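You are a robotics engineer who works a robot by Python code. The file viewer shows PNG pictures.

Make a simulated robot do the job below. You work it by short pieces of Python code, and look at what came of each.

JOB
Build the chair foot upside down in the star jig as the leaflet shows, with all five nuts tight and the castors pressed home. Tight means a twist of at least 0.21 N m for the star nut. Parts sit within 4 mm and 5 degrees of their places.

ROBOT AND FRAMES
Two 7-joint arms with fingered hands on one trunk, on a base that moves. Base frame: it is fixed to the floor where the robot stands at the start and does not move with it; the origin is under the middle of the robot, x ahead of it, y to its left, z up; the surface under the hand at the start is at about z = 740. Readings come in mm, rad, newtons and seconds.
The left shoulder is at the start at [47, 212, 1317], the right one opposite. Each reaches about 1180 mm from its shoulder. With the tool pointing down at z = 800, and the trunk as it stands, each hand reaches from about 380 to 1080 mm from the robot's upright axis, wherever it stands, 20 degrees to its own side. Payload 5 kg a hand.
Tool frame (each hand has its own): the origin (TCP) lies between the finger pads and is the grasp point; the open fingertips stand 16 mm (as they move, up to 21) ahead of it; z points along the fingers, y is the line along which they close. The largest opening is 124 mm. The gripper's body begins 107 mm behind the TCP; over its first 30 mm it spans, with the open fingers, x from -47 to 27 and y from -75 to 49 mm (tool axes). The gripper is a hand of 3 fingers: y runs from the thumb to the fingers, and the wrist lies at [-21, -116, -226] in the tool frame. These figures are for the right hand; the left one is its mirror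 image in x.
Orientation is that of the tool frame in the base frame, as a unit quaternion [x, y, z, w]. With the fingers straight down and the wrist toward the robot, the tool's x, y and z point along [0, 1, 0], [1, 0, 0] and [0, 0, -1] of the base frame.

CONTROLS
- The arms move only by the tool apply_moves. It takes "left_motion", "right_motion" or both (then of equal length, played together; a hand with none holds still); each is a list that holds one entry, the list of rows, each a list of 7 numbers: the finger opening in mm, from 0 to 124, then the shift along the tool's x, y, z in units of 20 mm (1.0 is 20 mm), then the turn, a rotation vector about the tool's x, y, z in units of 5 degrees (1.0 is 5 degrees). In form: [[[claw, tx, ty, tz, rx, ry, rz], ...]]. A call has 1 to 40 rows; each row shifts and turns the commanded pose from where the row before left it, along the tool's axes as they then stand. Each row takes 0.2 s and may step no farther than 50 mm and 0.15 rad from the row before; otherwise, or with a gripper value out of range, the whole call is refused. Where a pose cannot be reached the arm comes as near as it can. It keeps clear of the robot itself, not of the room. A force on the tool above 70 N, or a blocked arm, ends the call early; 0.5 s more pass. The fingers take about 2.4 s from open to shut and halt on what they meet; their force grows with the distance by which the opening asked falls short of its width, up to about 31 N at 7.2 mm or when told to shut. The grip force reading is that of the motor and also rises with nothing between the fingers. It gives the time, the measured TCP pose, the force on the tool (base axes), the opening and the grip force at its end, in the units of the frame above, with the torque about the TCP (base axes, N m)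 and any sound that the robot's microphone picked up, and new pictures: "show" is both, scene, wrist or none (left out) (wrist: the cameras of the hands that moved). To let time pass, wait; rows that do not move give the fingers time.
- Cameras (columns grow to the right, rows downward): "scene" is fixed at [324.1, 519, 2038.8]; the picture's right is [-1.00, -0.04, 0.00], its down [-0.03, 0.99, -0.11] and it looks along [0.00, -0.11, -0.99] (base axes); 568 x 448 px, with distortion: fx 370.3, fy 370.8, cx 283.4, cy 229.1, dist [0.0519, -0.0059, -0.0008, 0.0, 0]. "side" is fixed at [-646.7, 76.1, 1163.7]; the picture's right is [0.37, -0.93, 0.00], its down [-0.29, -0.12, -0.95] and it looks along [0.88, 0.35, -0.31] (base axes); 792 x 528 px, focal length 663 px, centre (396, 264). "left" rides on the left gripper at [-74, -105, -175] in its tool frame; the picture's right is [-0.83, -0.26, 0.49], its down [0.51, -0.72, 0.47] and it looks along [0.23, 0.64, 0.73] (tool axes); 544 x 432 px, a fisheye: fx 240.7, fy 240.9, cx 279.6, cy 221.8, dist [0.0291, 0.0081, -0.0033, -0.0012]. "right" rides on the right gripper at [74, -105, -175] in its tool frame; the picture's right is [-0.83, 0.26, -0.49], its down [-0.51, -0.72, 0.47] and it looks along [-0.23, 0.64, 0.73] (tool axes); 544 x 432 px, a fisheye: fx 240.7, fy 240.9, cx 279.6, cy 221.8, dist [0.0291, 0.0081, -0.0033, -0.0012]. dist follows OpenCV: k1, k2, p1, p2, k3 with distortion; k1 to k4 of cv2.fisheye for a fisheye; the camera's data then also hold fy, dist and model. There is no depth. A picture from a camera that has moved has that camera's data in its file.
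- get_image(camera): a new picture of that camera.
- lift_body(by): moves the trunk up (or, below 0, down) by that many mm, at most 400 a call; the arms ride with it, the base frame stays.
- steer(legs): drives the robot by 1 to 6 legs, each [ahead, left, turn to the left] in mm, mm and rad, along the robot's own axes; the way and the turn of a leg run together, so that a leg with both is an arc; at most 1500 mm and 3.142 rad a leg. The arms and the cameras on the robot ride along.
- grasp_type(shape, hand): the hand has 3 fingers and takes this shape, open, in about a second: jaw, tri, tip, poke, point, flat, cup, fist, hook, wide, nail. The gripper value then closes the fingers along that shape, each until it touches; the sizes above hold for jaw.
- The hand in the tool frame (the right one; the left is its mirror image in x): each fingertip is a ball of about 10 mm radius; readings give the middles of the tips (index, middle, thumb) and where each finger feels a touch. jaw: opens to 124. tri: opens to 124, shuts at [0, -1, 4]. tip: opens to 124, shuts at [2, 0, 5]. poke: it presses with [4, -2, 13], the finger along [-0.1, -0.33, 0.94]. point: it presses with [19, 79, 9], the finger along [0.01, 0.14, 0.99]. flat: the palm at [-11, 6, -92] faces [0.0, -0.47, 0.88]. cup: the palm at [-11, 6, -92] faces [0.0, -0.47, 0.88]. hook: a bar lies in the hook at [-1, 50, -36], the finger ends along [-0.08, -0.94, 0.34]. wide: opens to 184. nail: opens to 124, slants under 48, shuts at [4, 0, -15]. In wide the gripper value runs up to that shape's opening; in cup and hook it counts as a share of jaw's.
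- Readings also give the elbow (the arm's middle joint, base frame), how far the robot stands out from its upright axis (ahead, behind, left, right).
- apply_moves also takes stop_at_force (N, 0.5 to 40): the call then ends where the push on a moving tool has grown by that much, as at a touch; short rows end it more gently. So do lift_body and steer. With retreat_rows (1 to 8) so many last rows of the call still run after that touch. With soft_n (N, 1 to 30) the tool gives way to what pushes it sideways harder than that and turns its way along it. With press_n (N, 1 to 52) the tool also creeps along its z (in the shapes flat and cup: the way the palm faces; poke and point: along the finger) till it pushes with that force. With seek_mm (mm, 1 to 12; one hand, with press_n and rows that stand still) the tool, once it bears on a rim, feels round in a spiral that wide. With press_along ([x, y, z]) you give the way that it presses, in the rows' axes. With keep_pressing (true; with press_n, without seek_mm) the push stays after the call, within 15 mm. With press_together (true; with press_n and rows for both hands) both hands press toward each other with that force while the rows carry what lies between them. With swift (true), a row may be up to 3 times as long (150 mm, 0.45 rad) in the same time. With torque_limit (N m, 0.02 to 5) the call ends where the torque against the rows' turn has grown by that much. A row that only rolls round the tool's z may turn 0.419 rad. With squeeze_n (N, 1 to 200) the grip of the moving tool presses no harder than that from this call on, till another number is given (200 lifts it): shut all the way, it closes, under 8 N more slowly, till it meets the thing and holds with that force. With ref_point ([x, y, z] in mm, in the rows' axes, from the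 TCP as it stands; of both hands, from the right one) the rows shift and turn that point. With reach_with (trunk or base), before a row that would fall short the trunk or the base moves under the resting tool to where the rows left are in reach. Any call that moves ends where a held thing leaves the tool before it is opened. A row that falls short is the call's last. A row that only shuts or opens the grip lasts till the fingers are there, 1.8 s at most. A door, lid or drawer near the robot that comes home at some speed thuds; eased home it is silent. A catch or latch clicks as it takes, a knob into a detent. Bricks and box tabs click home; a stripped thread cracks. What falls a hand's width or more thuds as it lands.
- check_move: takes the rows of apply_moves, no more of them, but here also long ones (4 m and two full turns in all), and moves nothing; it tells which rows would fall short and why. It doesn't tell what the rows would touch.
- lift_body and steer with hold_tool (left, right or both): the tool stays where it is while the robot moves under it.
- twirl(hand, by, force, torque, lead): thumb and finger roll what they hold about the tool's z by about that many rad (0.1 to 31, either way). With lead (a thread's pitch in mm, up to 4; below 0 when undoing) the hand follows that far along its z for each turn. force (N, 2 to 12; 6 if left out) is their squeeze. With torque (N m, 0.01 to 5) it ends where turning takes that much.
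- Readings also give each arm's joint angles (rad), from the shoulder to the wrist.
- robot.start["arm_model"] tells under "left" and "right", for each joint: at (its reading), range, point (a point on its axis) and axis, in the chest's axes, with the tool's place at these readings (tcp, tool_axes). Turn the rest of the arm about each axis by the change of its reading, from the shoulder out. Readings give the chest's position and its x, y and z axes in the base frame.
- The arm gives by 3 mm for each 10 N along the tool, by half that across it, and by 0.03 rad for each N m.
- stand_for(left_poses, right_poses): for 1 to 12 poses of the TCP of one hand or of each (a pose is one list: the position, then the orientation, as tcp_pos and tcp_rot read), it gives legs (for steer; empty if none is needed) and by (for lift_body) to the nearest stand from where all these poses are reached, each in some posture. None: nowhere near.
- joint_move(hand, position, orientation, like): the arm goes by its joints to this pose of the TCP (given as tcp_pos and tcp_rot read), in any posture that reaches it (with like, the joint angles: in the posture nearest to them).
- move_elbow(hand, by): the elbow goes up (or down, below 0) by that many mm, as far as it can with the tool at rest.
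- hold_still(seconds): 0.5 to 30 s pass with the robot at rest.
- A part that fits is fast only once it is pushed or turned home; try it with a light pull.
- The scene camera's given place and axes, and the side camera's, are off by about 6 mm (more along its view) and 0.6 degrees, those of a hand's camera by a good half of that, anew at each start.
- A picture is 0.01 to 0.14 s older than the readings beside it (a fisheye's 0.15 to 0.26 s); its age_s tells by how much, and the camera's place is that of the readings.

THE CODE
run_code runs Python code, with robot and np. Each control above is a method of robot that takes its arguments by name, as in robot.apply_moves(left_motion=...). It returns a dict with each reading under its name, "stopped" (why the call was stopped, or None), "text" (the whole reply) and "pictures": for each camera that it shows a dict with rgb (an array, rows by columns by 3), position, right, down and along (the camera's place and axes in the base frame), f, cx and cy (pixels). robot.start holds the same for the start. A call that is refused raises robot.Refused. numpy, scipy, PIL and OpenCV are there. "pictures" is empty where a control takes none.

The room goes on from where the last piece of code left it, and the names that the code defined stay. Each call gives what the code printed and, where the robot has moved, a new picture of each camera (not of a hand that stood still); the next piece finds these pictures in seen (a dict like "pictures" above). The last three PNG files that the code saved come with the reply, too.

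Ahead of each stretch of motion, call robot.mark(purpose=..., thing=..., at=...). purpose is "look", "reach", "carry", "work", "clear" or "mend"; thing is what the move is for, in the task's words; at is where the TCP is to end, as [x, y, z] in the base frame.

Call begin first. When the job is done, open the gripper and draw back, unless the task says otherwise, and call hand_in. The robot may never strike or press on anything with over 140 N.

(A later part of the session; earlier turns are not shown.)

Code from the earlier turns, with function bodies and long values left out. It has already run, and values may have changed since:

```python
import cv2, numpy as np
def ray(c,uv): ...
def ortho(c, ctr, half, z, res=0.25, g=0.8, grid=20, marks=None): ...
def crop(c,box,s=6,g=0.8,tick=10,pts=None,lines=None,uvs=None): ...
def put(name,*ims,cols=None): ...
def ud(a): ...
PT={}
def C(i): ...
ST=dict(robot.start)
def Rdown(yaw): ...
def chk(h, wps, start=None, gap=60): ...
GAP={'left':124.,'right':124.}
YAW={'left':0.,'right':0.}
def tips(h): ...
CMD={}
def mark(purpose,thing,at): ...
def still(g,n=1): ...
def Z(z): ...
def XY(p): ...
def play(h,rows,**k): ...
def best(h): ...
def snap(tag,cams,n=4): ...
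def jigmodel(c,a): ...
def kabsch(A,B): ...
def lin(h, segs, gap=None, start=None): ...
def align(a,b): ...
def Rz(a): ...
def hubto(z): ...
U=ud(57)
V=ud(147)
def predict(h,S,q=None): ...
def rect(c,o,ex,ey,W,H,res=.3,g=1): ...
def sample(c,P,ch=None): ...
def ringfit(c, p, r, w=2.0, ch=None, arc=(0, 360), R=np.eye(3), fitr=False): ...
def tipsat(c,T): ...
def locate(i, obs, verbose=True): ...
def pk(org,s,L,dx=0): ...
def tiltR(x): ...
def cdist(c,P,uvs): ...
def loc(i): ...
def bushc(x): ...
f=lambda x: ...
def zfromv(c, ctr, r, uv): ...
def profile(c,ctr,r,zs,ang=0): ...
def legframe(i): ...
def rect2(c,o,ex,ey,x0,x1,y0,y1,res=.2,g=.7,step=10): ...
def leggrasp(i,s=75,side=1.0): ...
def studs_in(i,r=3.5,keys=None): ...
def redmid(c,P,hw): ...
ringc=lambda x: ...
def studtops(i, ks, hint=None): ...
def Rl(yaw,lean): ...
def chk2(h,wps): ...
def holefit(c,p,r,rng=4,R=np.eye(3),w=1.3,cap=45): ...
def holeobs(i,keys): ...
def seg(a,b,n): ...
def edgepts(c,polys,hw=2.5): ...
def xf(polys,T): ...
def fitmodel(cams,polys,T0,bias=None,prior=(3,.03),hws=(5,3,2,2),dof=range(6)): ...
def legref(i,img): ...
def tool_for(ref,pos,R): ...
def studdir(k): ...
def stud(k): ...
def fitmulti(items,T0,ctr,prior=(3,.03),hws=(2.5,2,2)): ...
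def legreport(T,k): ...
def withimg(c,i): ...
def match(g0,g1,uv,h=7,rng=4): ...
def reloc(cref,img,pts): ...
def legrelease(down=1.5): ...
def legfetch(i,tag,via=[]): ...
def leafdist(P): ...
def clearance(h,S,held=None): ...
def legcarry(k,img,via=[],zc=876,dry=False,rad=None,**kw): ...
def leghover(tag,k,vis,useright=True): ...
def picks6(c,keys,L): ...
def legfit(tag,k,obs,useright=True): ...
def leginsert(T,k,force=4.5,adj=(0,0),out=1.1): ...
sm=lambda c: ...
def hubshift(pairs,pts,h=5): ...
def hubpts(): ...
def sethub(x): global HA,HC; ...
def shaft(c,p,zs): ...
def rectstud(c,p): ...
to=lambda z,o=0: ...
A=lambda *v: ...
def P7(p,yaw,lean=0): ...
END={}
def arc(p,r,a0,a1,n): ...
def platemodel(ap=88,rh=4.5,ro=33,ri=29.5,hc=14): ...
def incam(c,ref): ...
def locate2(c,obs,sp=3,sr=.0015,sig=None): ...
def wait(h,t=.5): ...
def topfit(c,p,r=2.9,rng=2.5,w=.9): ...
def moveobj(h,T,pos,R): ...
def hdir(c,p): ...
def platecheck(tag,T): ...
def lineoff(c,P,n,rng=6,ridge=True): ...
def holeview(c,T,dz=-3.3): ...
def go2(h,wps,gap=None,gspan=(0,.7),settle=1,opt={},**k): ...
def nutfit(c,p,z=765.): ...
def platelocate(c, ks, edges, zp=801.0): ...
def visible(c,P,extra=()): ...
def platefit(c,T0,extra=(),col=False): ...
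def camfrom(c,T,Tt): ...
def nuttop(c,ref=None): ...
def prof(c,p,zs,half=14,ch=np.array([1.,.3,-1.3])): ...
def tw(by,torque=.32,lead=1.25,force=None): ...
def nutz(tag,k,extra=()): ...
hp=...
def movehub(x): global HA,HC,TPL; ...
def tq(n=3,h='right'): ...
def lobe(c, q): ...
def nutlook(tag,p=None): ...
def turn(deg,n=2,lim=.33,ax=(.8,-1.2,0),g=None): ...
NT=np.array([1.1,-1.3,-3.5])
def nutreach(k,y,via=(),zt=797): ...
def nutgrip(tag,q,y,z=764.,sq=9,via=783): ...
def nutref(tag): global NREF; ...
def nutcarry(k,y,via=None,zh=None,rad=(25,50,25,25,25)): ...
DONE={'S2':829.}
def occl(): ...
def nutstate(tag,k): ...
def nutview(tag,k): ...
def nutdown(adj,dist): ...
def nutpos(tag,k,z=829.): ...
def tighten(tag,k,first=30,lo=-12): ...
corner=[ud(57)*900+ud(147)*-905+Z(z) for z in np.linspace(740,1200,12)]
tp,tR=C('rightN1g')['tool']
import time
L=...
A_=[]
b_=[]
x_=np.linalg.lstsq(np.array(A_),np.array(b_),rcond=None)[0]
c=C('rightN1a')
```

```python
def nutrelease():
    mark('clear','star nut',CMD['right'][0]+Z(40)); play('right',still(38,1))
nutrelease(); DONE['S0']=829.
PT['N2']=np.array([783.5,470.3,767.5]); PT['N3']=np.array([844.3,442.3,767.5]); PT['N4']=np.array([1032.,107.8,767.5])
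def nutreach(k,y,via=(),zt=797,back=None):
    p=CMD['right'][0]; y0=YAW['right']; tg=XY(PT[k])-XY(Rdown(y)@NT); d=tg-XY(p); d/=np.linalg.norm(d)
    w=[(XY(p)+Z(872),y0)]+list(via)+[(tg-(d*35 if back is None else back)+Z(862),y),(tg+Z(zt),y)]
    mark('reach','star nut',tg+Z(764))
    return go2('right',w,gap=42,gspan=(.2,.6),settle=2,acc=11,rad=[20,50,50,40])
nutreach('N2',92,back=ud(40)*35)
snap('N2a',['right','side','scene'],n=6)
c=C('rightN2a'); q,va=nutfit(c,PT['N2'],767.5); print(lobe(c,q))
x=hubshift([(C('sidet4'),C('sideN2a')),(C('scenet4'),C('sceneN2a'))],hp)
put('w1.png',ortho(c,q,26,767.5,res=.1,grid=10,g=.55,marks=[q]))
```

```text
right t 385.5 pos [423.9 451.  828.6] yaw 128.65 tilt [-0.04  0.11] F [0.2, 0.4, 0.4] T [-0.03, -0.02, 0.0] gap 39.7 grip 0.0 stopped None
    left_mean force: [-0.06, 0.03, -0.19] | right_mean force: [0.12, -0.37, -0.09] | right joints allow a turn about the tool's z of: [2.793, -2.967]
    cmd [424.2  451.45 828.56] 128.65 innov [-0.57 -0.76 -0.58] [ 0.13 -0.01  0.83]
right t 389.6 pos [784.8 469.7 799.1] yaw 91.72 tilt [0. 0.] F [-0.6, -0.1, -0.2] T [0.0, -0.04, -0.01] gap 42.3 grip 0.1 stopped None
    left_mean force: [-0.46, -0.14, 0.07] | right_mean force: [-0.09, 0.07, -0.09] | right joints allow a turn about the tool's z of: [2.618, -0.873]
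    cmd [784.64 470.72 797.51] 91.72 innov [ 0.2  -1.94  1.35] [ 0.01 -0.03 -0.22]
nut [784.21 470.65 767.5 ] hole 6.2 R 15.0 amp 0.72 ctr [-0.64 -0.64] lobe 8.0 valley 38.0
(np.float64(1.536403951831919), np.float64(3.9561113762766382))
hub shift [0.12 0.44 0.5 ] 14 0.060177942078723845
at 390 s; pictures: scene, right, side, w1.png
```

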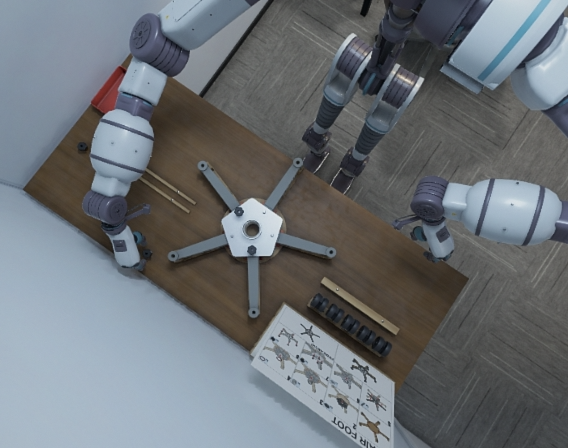

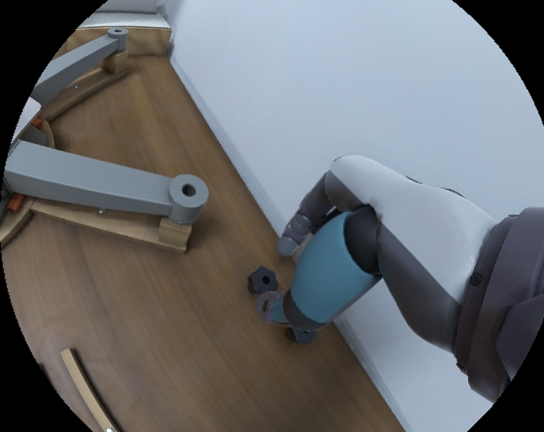

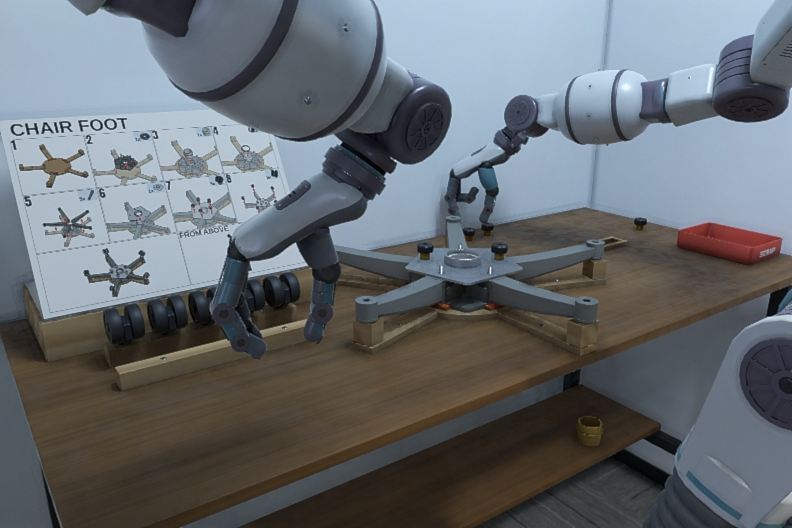

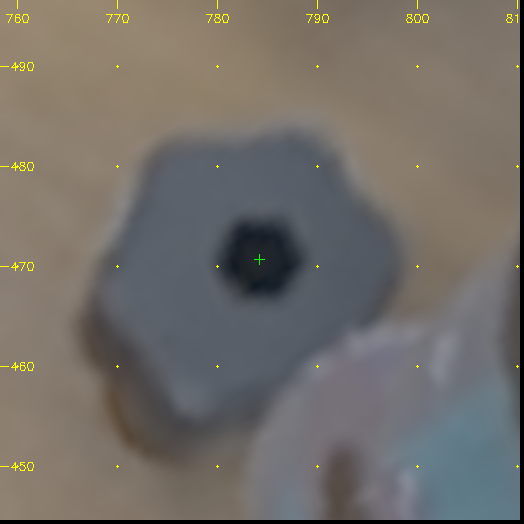

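```python
movehub(x)
nutgrip('N2a',q,95)
c,q=nutref('N2b')
tm=np.array(ST['right_fingertips'])[[0,2]].mean(0); print('tips mid',tm)
nutcarry('S3',126)
c2,q,b=nutview('N2c','S3')
```

```text
right t 392.1 pos [786.  472.5 764.4] yaw 94.81 tilt [0.11 0.  ] F [-0.2, -0.5, 0.5] T [-0.01, -0.02, 0.0] gap 27.1 grip 9.3 stopped None
    left_mean force: [0.03, 0.05, -0.03] | right_mean force: [0.02, 0.0, 0.13] | right_touch: [[2.8, 15.9, 4.8], -, [1.7, -16.4, 2.9]] | right joints allow a turn about the tool's z of: [2.618, -0.698]
    cmd [785.61 472.31 764.1 ] 94.81 innov [ 1.8  -0.47  0.02] [ 0.03 -0.14 -0.19]
[[1.6, 23.0, 5.3], [-11.7, -3.9, -66.9], [1.0, -23.6, 3.2]]
in tool by height [ 2.21 -1.22 -3.44] by fingers [ 2.47 -1.6  -4.07]
tips mid [ 1.3  -0.3   4.25]
{'hand': 247, 'arm': 389, 'wall': 8}
right t 395.9 pos [391.4 324.2 847.5] yaw 126.22 tilt [0.11 0.04] F [0.8, -0.5, -0.1] T [0.0, -0.02, 0.0] gap 26.8 grip 8.7 stopped None
    left_mean force: [-0.18, -0.47, -0.11] | right_mean force: [-0.13, -0.06, -0.43] | right_touch: [[4.2, 16.0, 5.7], -, [1.9, -16.1, 2.6]] | right joints allow a turn about the tool's z of: [2.269, -3.316]
    cmd [391.19 325.05 846.19] 126.22 innov [-1.04 -0.71  0.82] [ 0.06 -0.09  0.16]
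fit n 57 med 0.16 d [-0.17 -1.35  1.61] [ 0.06  0.06 -0.67]
nut top z 849.4 axis [-0.05  0.1 ] moved in hand [-0.26  0.24  0.  ] bottom-stud [-1.08  0.73  6.27]
hand says lateral 0.97
brass edges -7.5 9.25 mid 0.875 dia 16.75
at 396 s; pictures: scene, right, side, a.png
```

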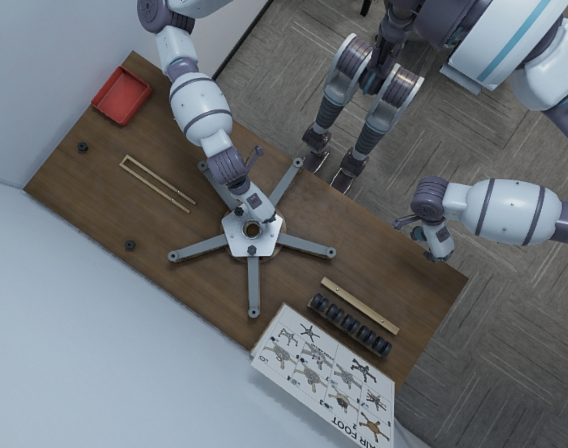

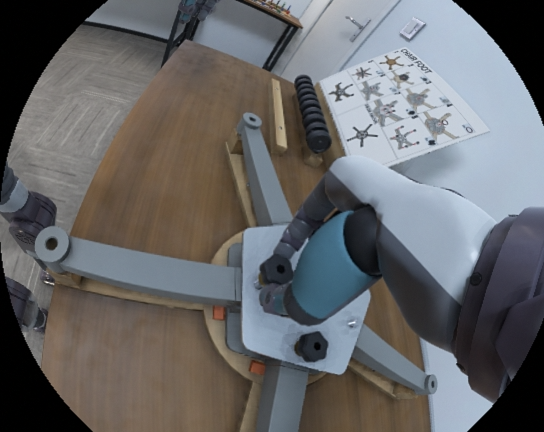

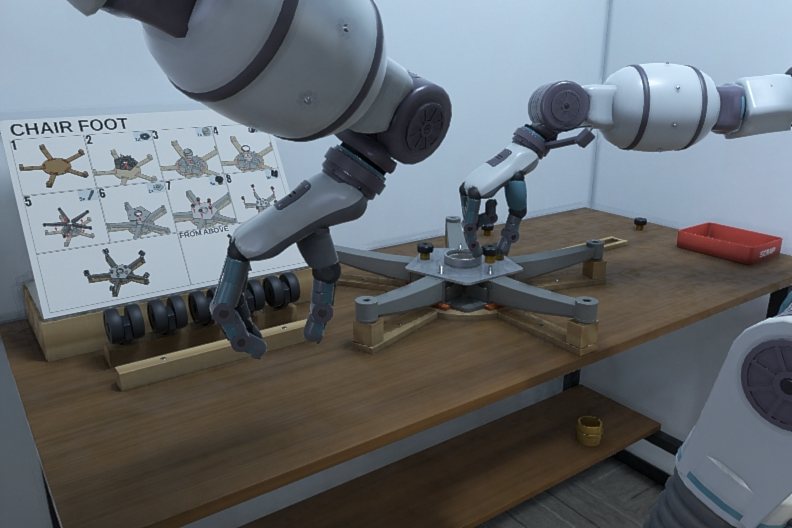

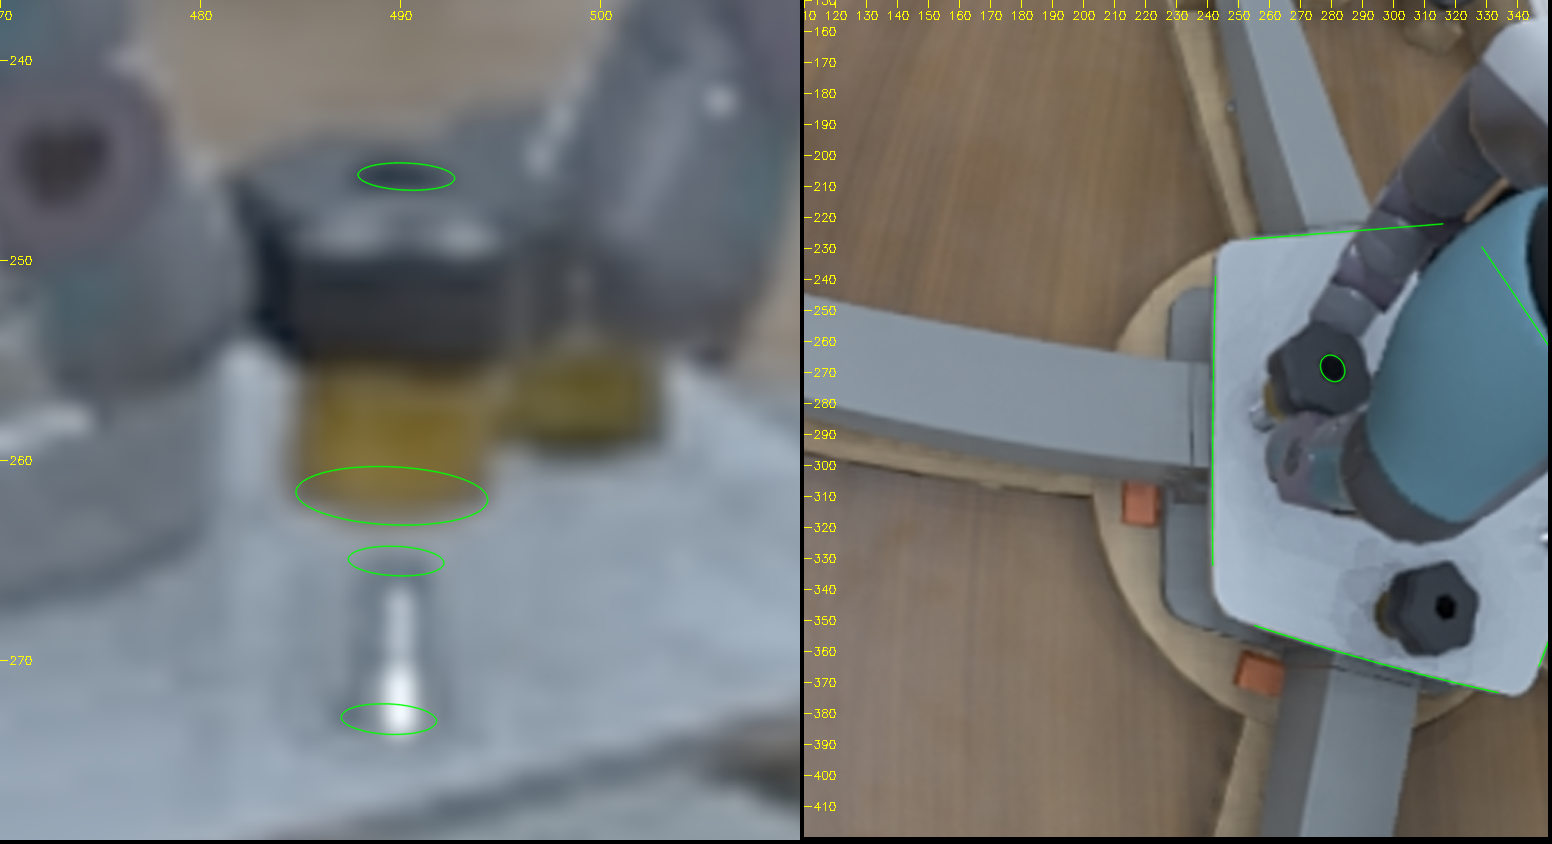

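```python
d=nutdown((1.0,-.9),16)
snap('N2d',['right']); c2,q,b=nutstate('N2d','S3')
```

```text
right t 398.1 pos [392.1 325.3 832.8] yaw 126.11 tilt [0.11 0.04] F [0.3, 0.9, -1.3] T [0.01, 0.0, -0.09] gap 26.6 grip 8.9 stopped stopped in row 8 (right hand): the force on the tool changed by as much as was asked; the commanded pose now lies on the row's line, as far along as the tool got
    right_touch: [[3.9, 16.0, 5.0], -, [2.0, -14.9, 2.7]] | right joints allow a turn about the tool's z of: [2.443, -3.316] | stopped in row 8 (right hand): the force on the tool changed by as much as was asked; the commanded pose now lies on the row's line, as far along as the tool got
    cmd [390.96 324.86 832.28] 126.11 innov [-1.23  0.71  2.09] [ 0.09 -0.04  0.08]
went down 14.578425511356045
fit n 53 med 0.12 d [-0.98 -0.97  2.59] [ 0.03  0.05 -0.49]
nut top z 833.8 axis [-0.03  0.04] moved in hand [-0.99 -0.11  0.  ] bottom-stud [-0.42 -0.33 -9.26]
at 398 s; pictures: scene, right, side
```

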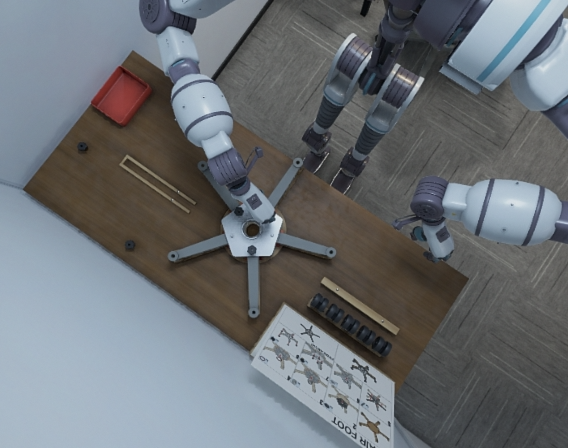

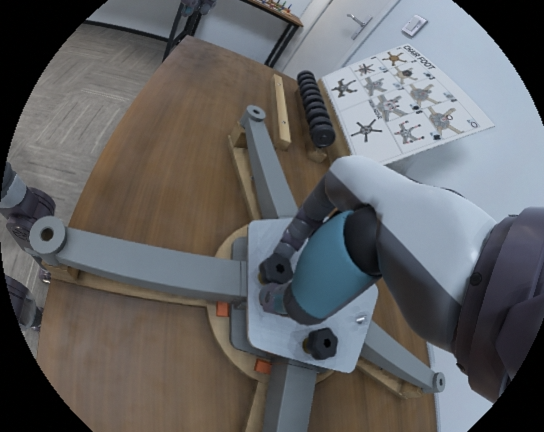

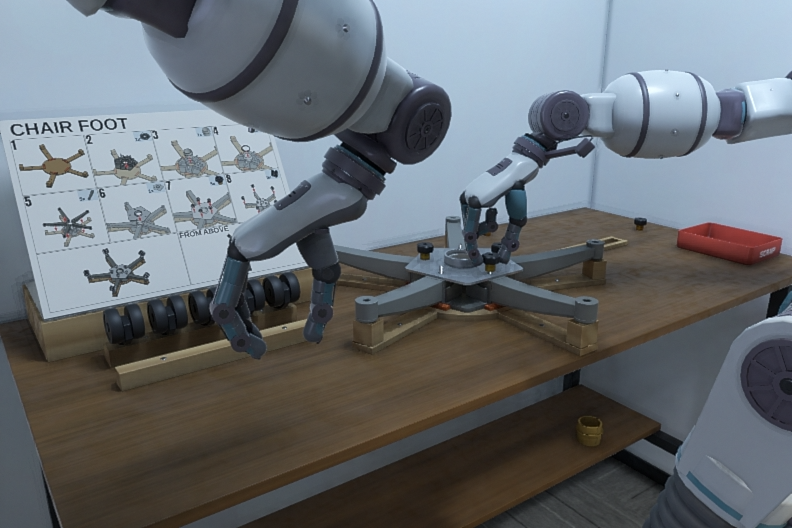

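```python
def rundown(tag,k):
    t,so=nutpos(tag,k,834.3)
    p,R=CMD['right']; sh=XY(R@(t-[.8,-1.0,-3.5])); print('centre by',sh)
    mark('work','star nut',p-Z(5))
    if np.linalg.norm(sh)>1.2: play('right',lin('right',[(p+sh*.8,R,1)]))
    r=tw(19,torque=.08,lead=1.7)
    snap(tag+'e',['right'],n=6); c2,z=nutz(tag+'e',k,occl()); return r,z
r,z=rundown('N2d','S3')
```

```text
fit n 53 med 0.12 d [-0.98 -0.97  2.59] [ 0.03  0.05 -0.49]
nut top in tool [ 3.33 -1.19 -4.61] resid [-0.59 -0.79  0.  ] socket 39.1
centre by [-1.93 -1.65  0.  ]
right t 398.8 pos [392.4 323.7 833.5] yaw 126.11 tilt [0.22 0.07] F [1.8, 3.4, -0.5] T [0.02, -0.01, -0.03] gap 27.7 grip 7.3 stopped None
    right_touch: [[2.9, 17.0, 5.1], -, [1.9, -15.1, 2.7]] | right joints allow a turn about the tool's z of: [2.269, -3.491]
    cmd [389.77 323.15 832.31] 126.11 innov [ 0.92 -1.    0.08] [ 0.02 -0.09  0.04]
right t 450.3 pos [391.1 322.9 828.4] yaw 126.22 tilt [0.11 0.04] F [-0.3, 0.1, 0.8] T [0.04, -0.03, -0.02] gap 38.9 grip 0.0 stopped the twist at the wrist rose to the torque asked for
    fingers rolled: 17.872 | strokes: 26 | stopped: the twist at the wrist rose to the torque asked for
[[2.2, 27.6, 4.5], [-11.7, -4.1, -60.6], [0.1, -27.9, 3.3]]
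fit n 39 med 0.11 d [-0.74  0.14 -0.61] [ 0.01  1.51 -0.08]
nut top z 829.5 resid [-1.55 -0.03  0.  ] 6.1
at 450 s; pictures: scene, right, side
```

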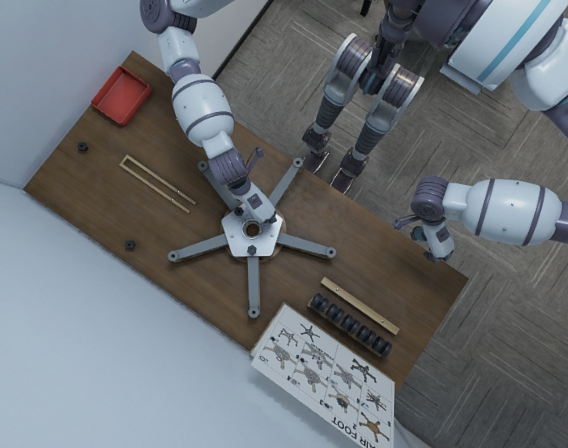

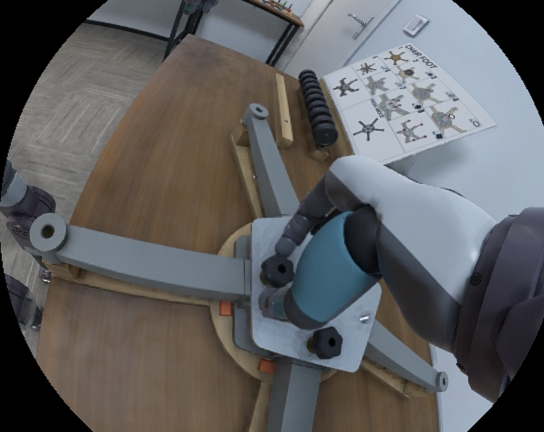

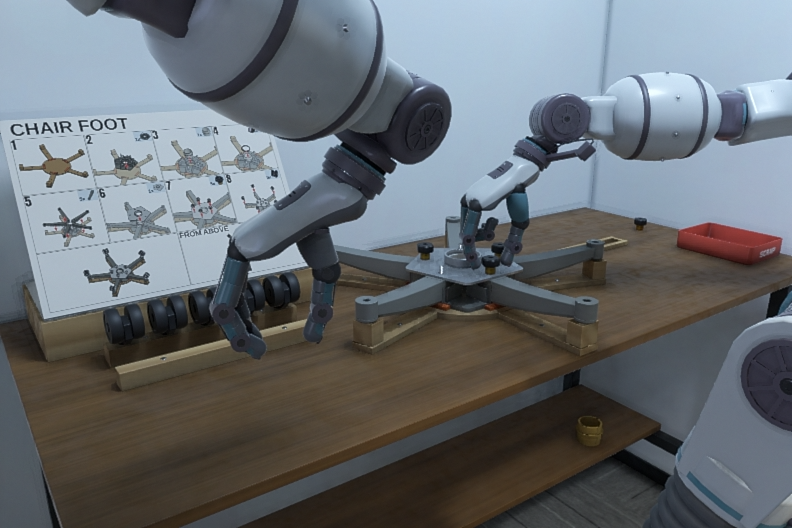

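```python
def tighten(tag,first=30,lo=-12):
    c=C('right'+tag); tp,tR=c['tool']; q,s=holefit(c,XY(tp+tR@[.8,-1.,0])+Z(831.6),4.0,rng=4,w=1.5); t=tR.T@(q-tp); so=lobe(c,q)[0]; print('nut in tool',t,'socket',so)
    p,R=CMD['right']; y0=YAW['right']; dy=(so+35-y0-lo)%60+lo
    if abs(dy)<=12: dy=0
    o=p+R@t; R_=Rdown(y0+dy); tg=o-R_@[.9,-.9,-3.0]; print('turn back by',dy,'shift',tg-p)
    g=38 if abs(dy)>0 else GAP['right']
    rows=lin('right',[(tg,R_,max(1,int(np.ceil(abs(dy)/16))))],gap=g) if abs(dy)<1 else None
    if rows is None:
        n=int(np.ceil(abs(dy)/8)); rows=lin('right',[(tg,R_,n)],gap=g)
    play('right',rows+still(0,2),squeeze_n=200)
    c,q=nutlook(tag+'g')
    r=turn(first,int(np.ceil(first/5)),lim=.3,ax=(.9,-.9,0)); T=tq(2); c,q=nutlook(tag+'h'); return T
T=tighten('N2de')
```

```text
nut in tool [ 2.13 -0.07 -3.97] socket 29.6738601859969
turn back by 0 shift [-1.49 -0.06  0.97]
right t 452.2 pos [389.7 321.6 828.2] yaw 126.25 tilt [0.11 0.04] F [-1.3, -1.9, -0.3] T [0.0, 0.02, 0.06] gap 27.2 grip 30.9 stopped None
    left_mean force: [0.1, 0.15, 0.01] | right_mean force: [-0.1, -0.57, 0.29] | right_touch: [[-0.4, 15.0, 5.2], -, [2.3, -15.0, 3.1]] | right joints allow a turn about the tool's z of: [2.269, -3.491]
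    cmd [389.34 322.55 828.11] 126.25 innov [ 0.43 -1.03 -1.12] [ 0.02 -0.14 -0.04]
   nut in tool [ 0.01  0.06 -3.  ] socket angle 29.9 (4.3)
right t 454.1 pos [387.7 320.3 829.5] yaw 96.31 tilt [-0.33 -0.25] F [-5.3, -1.0, -2.2] T [0.02, 0.01, 0.09] gap 24.0 grip 30.6 stopped None
    right_touch: [[3.0, 13.5, 3.7], -, [-0.7, -11.9, 1.5]] | right joints allow a turn about the tool's z of: [1.745, -4.014]
    cmd [389.48 321.96 828.37] 96.31 innov [-1.92 -1.36  1.08] [-0.15  0.31  0.18]
   Tz [0.09 0.13 0.15] mean 0.123 F [-5.04, -3.54, -1.28] tips [[7.2, 17.2, 4.4], [-11.5, -3.2, -70.8], [5.3, -18.2, 1.9]] touch [[2.5, 12.4, 4.6], None, [3.8, -10.9, 2.0]] grip 31.0
   nut in tool [-4.54  0.63 -3.02] socket angle 11.7 (3.0)
at 455 s; pictures: scene, right, side
```

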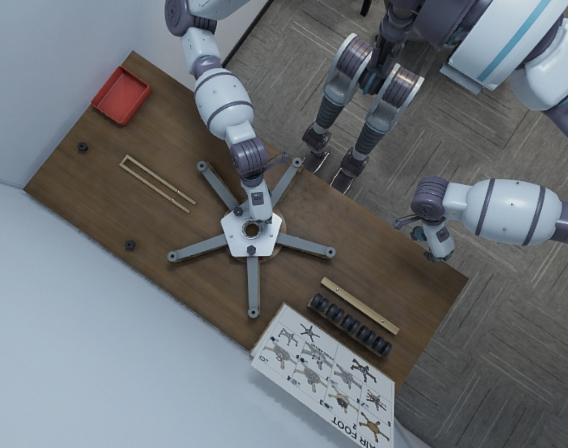

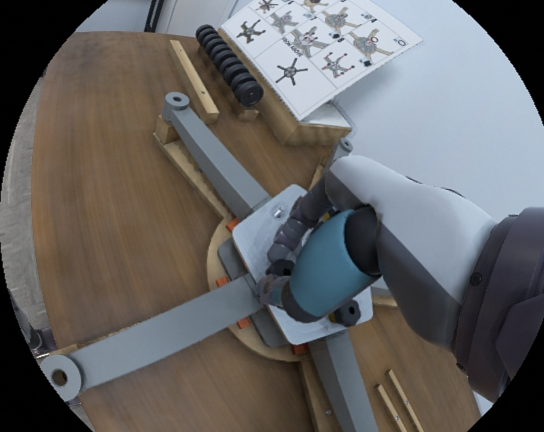

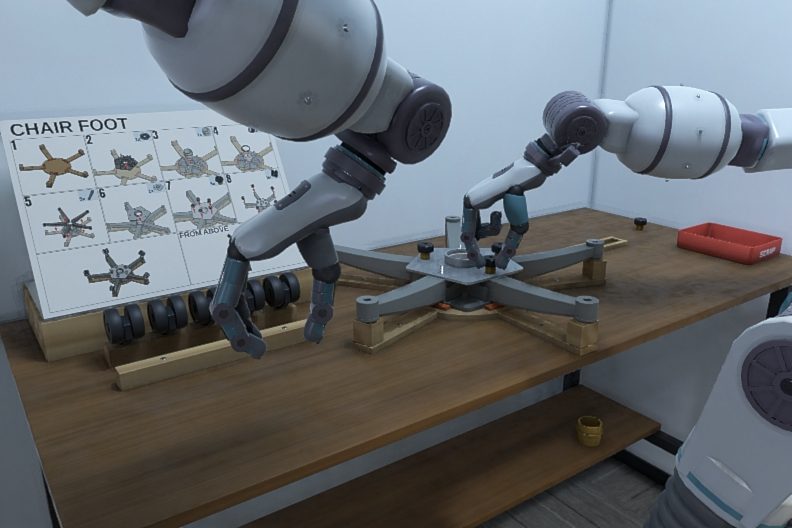

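```python
mark('mend','star nut',CMD['right'][0])
play('right',still(42,1)+still(42,1))
snap('N2f',['right','side','scene'],n=8)
c=C('rightN2f'); tp,tR=c['tool']; q,s=holefit(c,XY(tp+tR@[-2,-1.,0])+Z(831.6),4.0,rng=5,w=1.5); print('nut in tool',tR.T@(q-tp),lobe(c,q),q, 'stud',stud('S3')[0])
x=hubshift([(C('sideN2a'),C('sideN2f')),(C('sceneN2a'),C('sceneN2f'))],hp+list(END.values()))
put('w1.png',crop(c,(235,225,325,325),7,pts=[q]+list(tips('right'))),crop(C('sideN2f'),(455,225,525,285),11))
```

```text
right t 457.4 pos [387.3 320.4 829.4] yaw 96.42 tilt [-0.21 -0.36] F [-0.7, -0.1, -0.4] T [-0.02, -0.02, 0.04] gap 41.5 grip 0.0 stopped None
    left_mean force: [-0.05, -0.06, -0.08] | right_mean force: [-6.17, -4.42, -0.98] | right joints allow a turn about the tool's z of: [1.745, -4.014]
    cmd [388.58 321.6  828.37] 96.42 innov [-2.61 -1.03 -0.  ] [-0.2   0.16  0.17]
nut in tool [-4.76  0.07 -3.24] (np.float64(15.596472415198638), np.float64(3.7459223377333677)) [392.46 321.88 831.6 ] stud [391.11 323.38   0.  ]
hub shift [2.22 0.1  0.14] 20 0.07351973232067621
at 457 s; pictures: scene, right, side, w1.png
```

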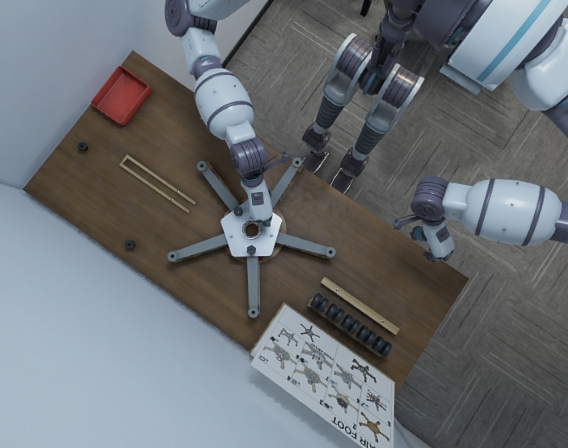

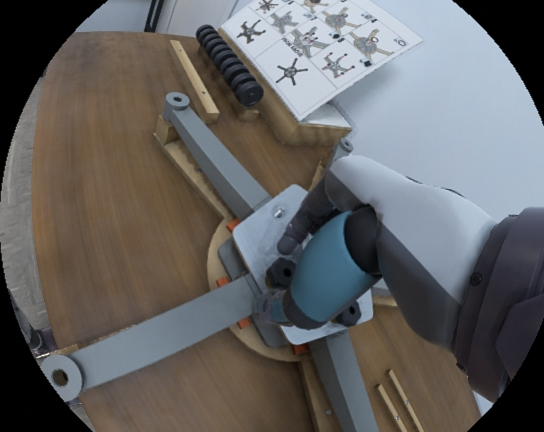

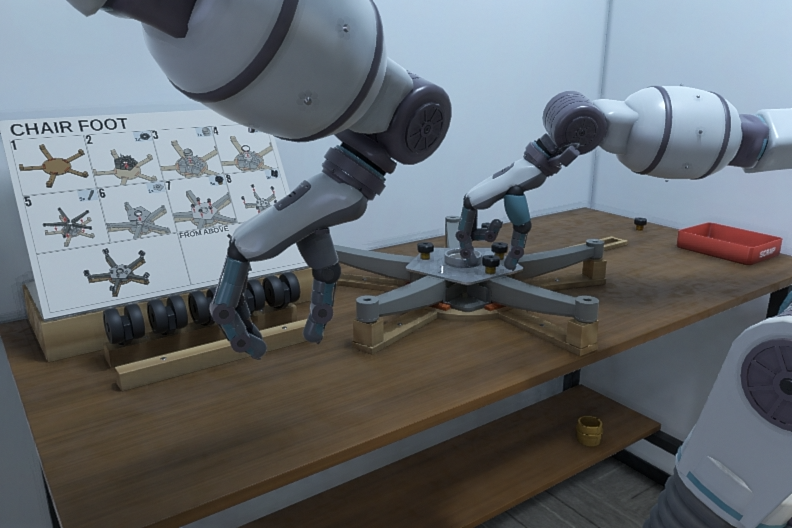

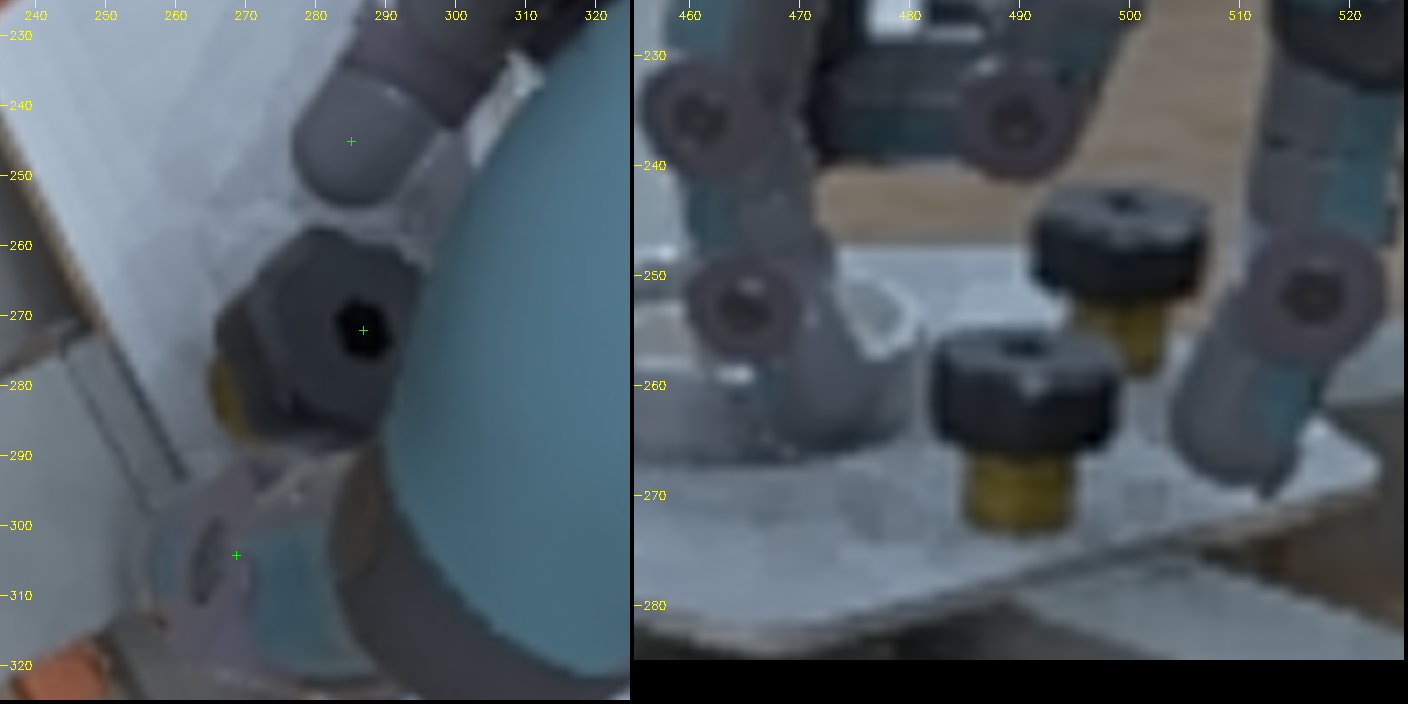

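```python
movehub(x)
def nutin(tag):
    snap(tag,['right'],n=8); c=C('right'+tag); tp,tR=c['tool']; q,s=holefit(c,XY(tp+tR@[0,-1.,0])+Z(831.6),4.0,rng=6,w=1.5); t=tR.T@(q-tp); so=lobe(c,q)[0]; print('   nut in tool',t,'socket %.1f'%so); return t,so
NX=np.array([1.4,-.6,-3.0])
def regrip(t,so,lo=-12,sq=24):
    p,R=CMD['right']; y0=YAW['right']; dy=(so+36-y0-lo)%60+lo
    if abs(dy)<=10: dy=0
    o=p+R@t; R_=Rdown(y0+dy); tg=o-R_@NX; print('turn back by',dy,'shift',tg-p)
    g=40 if abs(dy)>0 else GAP['right']
    play('right',lin('right',[(tg,R_,max(1,int(np.ceil(abs(dy)/8))))],gap=g)+still(g,1)+still(0,2),squeeze_n=sq); print(ST['right_fingertips'])
t,so=nutin('u0'); regrip(t,so); t,so=nutin('u1')
```

```text
nut in tool [-4.8   0.1  -3.24] socket 15.8
turn back by 15.350102180917254 shift [5.85 1.71 0.24]
right t 460.1 pos [398.3 324.  829.9] yaw 111.20 tilt [ 0.38 -0.16] F [4.0, 1.3, -0.4] T [0.06, 0.01, -0.12] gap 24.9 grip 23.7 stopped None
    left_mean force: [-0.04, 0.04, 0.0] | right_mean force: [0.97, 0.35, 0.26] | right_touch: [[4.2, 16.1, 5.1], -, [3.1, -13.1, 2.4]] | right joints allow a turn about the tool's z of: [2.094, -3.665]
    cmd [394.8  323.35 828.53] 111.20 innov [ 1.99  0.15 -0.4 ] [-0.17 -0.36 -0.56]
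[[3.2, 22.3, 5.5], [-12.7, -3.7, -66.2], [0.3, -19.9, 2.7]]
   nut in tool [ 5.62 -0.23 -3.36] socket 16.3
at 460 s; pictures: scene, right, side
```

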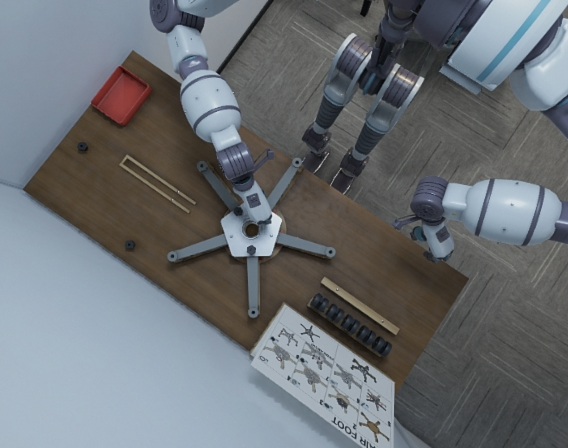

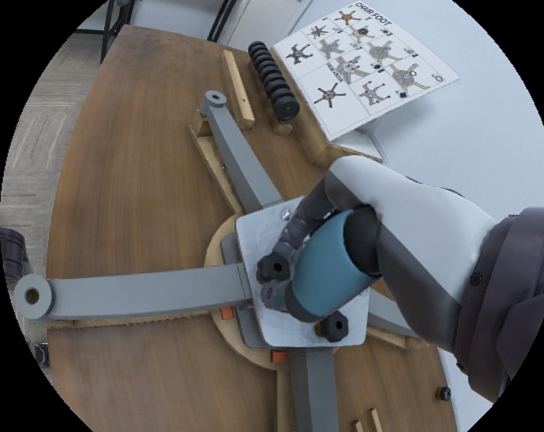

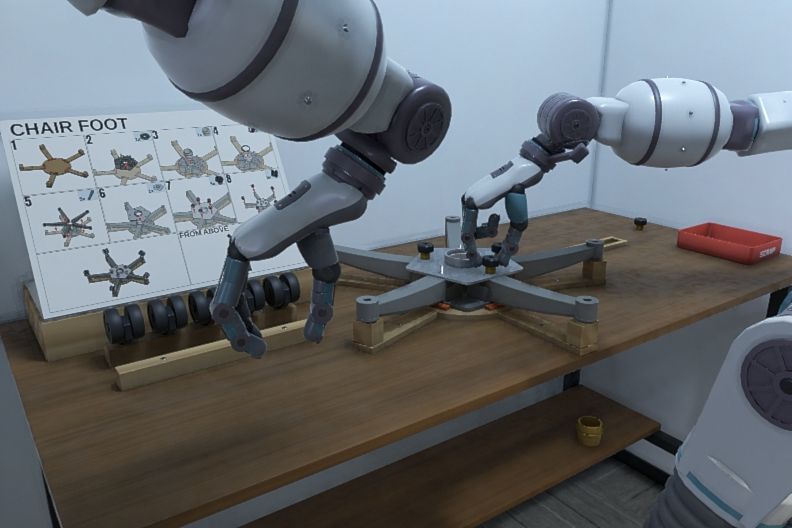

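```python
def centre(t,g=40,dy=0):
    p,R=CMD['right']; y0=YAW['right']; o=p+R@t; R_=Rdown(y0+dy); tg=o-R_@NX; print('turn back by',dy,'shift',tg-p)
    pre=still(g,1) if GAP['right']<25 else []
    play('right',pre+lin('right',[(tg,R_,max(1,int(np.ceil(abs(dy)/8))))],gap=g)+still(g,2))
centre(t+[-.4,0,0]); t,so=nutin('u2')
```

```text
turn back by 0 shift [-3.68 -1.08  0.36]
right t 461.8 pos [393.  323.8 828.9] yaw 110.87 tilt [ 0.38 -0.16] F [0.4, -0.4, 0.3] T [0.02, -0.02, -0.01] gap 40.4 grip 0.1 stopped None
    left_mean force: [-0.38, -0.38, 0.03] | right_mean force: [-0.11, -0.3, 0.22] | right joints allow a turn about the tool's z of: [2.094, -3.665]
    cmd [391.33 322.58 828.77] 110.87 innov [ 0.79  1.19 -0.47] [-0.24 -0.31 -0.39]
   nut in tool [ 1.48 -1.71 -3.  ] socket 16.8
at 462 s; pictures: scene, right, side
```

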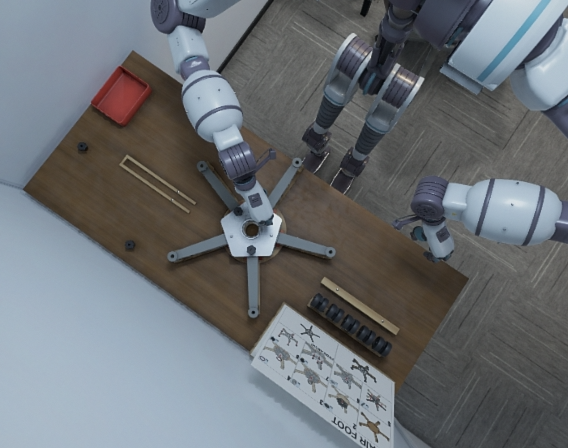

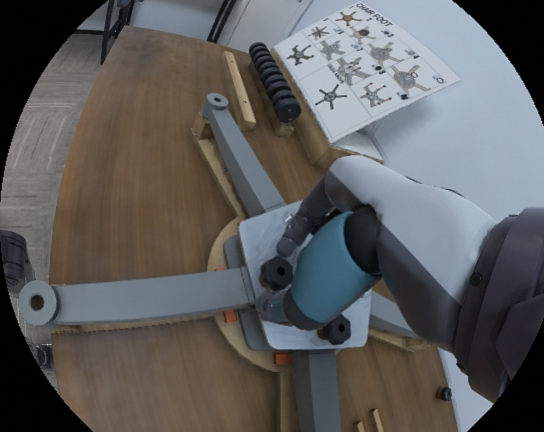

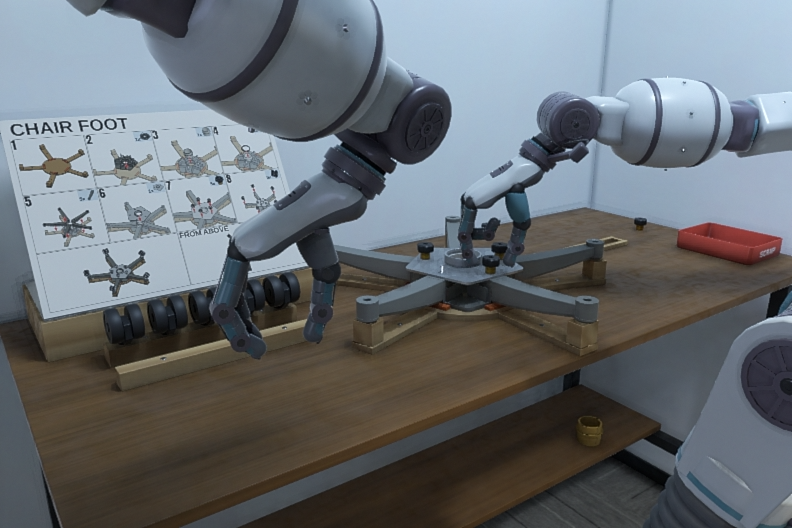

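```python
mark('work','star nut',CMD['right'][0])
play('right',still(0,2),squeeze_n=25); t,so=nutin('u3'); print(ST['right_fingertips'])
r=turn(22,5,lim=.3,ax=(t[0],t[1],0)); T=tq(2); t,so=nutin('u4')
```

```text
right t 463.5 pos [391.9 321.9 828.4] yaw 110.98 tilt [ 0.27 -0.18] F [-1.4, 0.2, -0.8] T [0.02, 0.01, 0.1] gap 27.0 grip 24.5 stopped None
    left_mean force: [0.18, 0.1, -0.01] | right_mean force: [-0.28, -0.07, 0.03] | right_touch: [[0.4, 15.0, 5.0], -, [2.4, -15.2, 3.2]] | right joints allow a turn about the tool's z of: [2.094, -3.665]
    cmd [391.24 322.53 828.54] 110.98 innov [-0.36 -0.2  -0.96] [-0.17 -0.22 -0.07]
   nut in tool [ 0.62 -2.   -3.42] socket 17.3
[[2.5, 21.4, 5.5], [-11.7, -5.6, -65.6], [-0.5, -24.0, 3.5]]
right t 465.0 pos [392.  321.6 828.5] yaw 89.31 tilt [ 0.11 -0.12] F [-5.8, -0.8, 0.1] T [-0.01, 0.08, 0.27] gap 26.5 grip 25.4 stopped None
    right_touch: [[2.2, 15.1, 5.7], -, [-2.7, -15.5, 3.5]] | right joints allow a turn about the tool's z of: [1.745, -4.014]
    cmd [392.07 322.41 828.64] 89.31 innov [ 0.25 -0.18  0.75] [-0.04 -0.05  0.23]
   Tz [0.27 0.29 0.29] mean 0.283 F [-4.65, -0.83, 0.02] tips [[4.5, 19.7, 4.4], [-12.0, -1.3, -71.4], [-0.2, -24.2, 3.4]] touch [[1.0, 15.4, 5.6], None, [0.3, -15.9, 2.9]] grip 25.0
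   nut in tool [ 1.11 -1.04 -2.21] socket 2.7
at 466 s; pictures: scene, right, side
```

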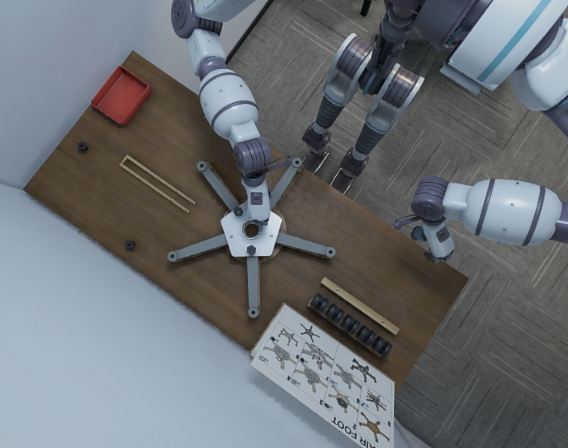

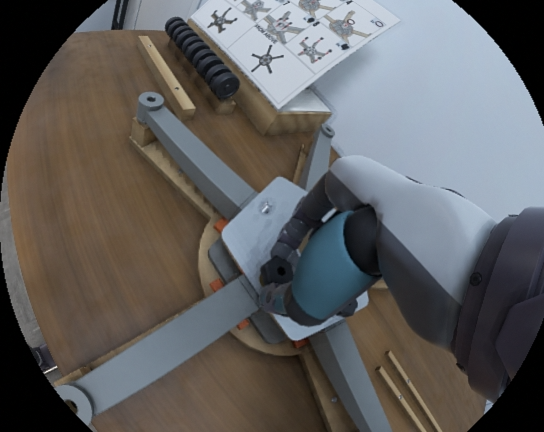

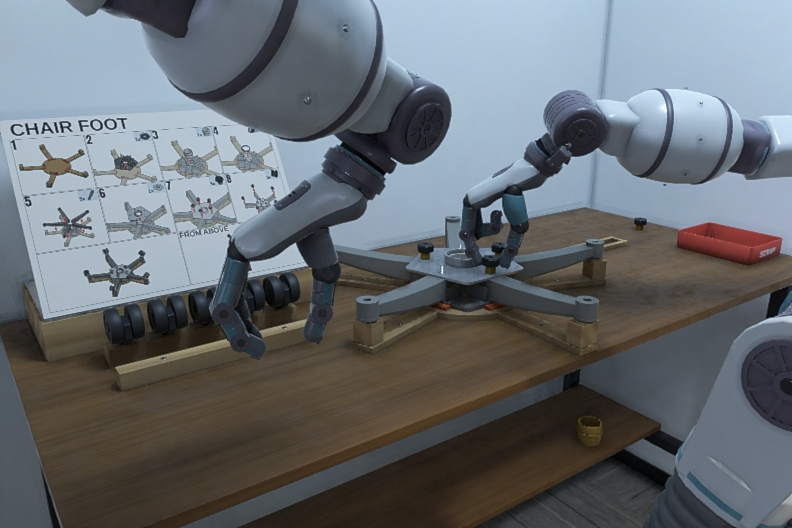

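```python
r=turn(6,2,lim=.1,ax=(t[0],t[1],0)); T=tq(2); t,so=nutin('u5')
if T>.27:
    nutrelease(); DONE['S3']=829.
    nutreach('N3',101,back=ud(35)*40)
    snap('N3a',['right','side','scene'],n=6)
    c=C('rightN3a'); q,va=nutfit(c,PT['N3'],767.5); print(lobe(c,q))
    x=hubshift([(C('sideN2f'),C('sideN3a')),(C('sceneN2f'),C('sceneN3a'))],hp+list(END.values()))
```

```text
right t 466.8 pos [392.9 322.2 829.2] yaw 83.58 tilt [-0.12 -0.11] F [-4.8, -0.6, 0.4] T [0.02, 0.02, 0.34] gap 25.5 grip 24.6 stopped None
    right_touch: [[1.6, 15.0, 5.6], -, [1.5, -16.0, 3.0]] | right joints allow a turn about the tool's z of: [1.571, -4.189]
    cmd [392.4  322.32 828.78] 83.58 innov [1.7  0.24 1.  ] [-0.02  0.14  0.44]
   Tz [0.34 0.37 0.36] mean 0.357 F [-3.49, -0.19, -0.09] tips [[4.9, 21.2, 5.1], [-12.0, -1.3, -71.4], [2.0, -23.9, 2.5]] touch [[1.8, 15.0, 4.3], None, [1.8, -16.1, 3.5]] grip 24.6
   nut in tool [ 1.71 -0.67 -2.23] socket 52.9
right t 469.4 pos [393.9 322.3 829.8] yaw 83.12 tilt [-0.01 -0.11] F [0.0, 1.1, 0.2] T [-0.02, -0.01, -0.01] gap 37.9 grip 0.0 stopped None
    left_mean force: [0.07, 0.11, -0.05] | right_mean force: [-1.08, 0.31, -0.26] | right joints allow a turn about the tool's z of: [1.571, -4.189]
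    cmd [392.9  322.09 829.07] 83.12 innov [ 2.16 -0.97  1.27] [-0.06  0.05 -0.  ]
right t 473.4 pos [846.4 442.2 797.8] yaw 101.02 tilt [-0.22 -0.14] F [0.2, 0.1, 0.5] T [0.0, -0.03, 0.0] gap 39.9 grip 0.1 stopped None
    left_mean force: [0.45, 0.05, -0.35] | right_mean force: [0.28, 0.01, -0.03] | right joints allow a turn about the tool's z of: [2.793, -0.524]
    cmd [845.48 443.25 797.23] 101.02 innov [ 1.4  -1.71  1.36] [-0.11  0.18  0.03]
nut [843.55 441.05 767.5 ] hole 6.4 R 14.4 amp 0.74 ctr [-0.21 -0.02] lobe 12.1 valley 42.1
(np.float64(10.455889059302676), np.float64(3.2384571340680894))
hub shift [0. 0. 0.] 23 0.020384699282516298
at 473 s; pictures: scene, right, side
```

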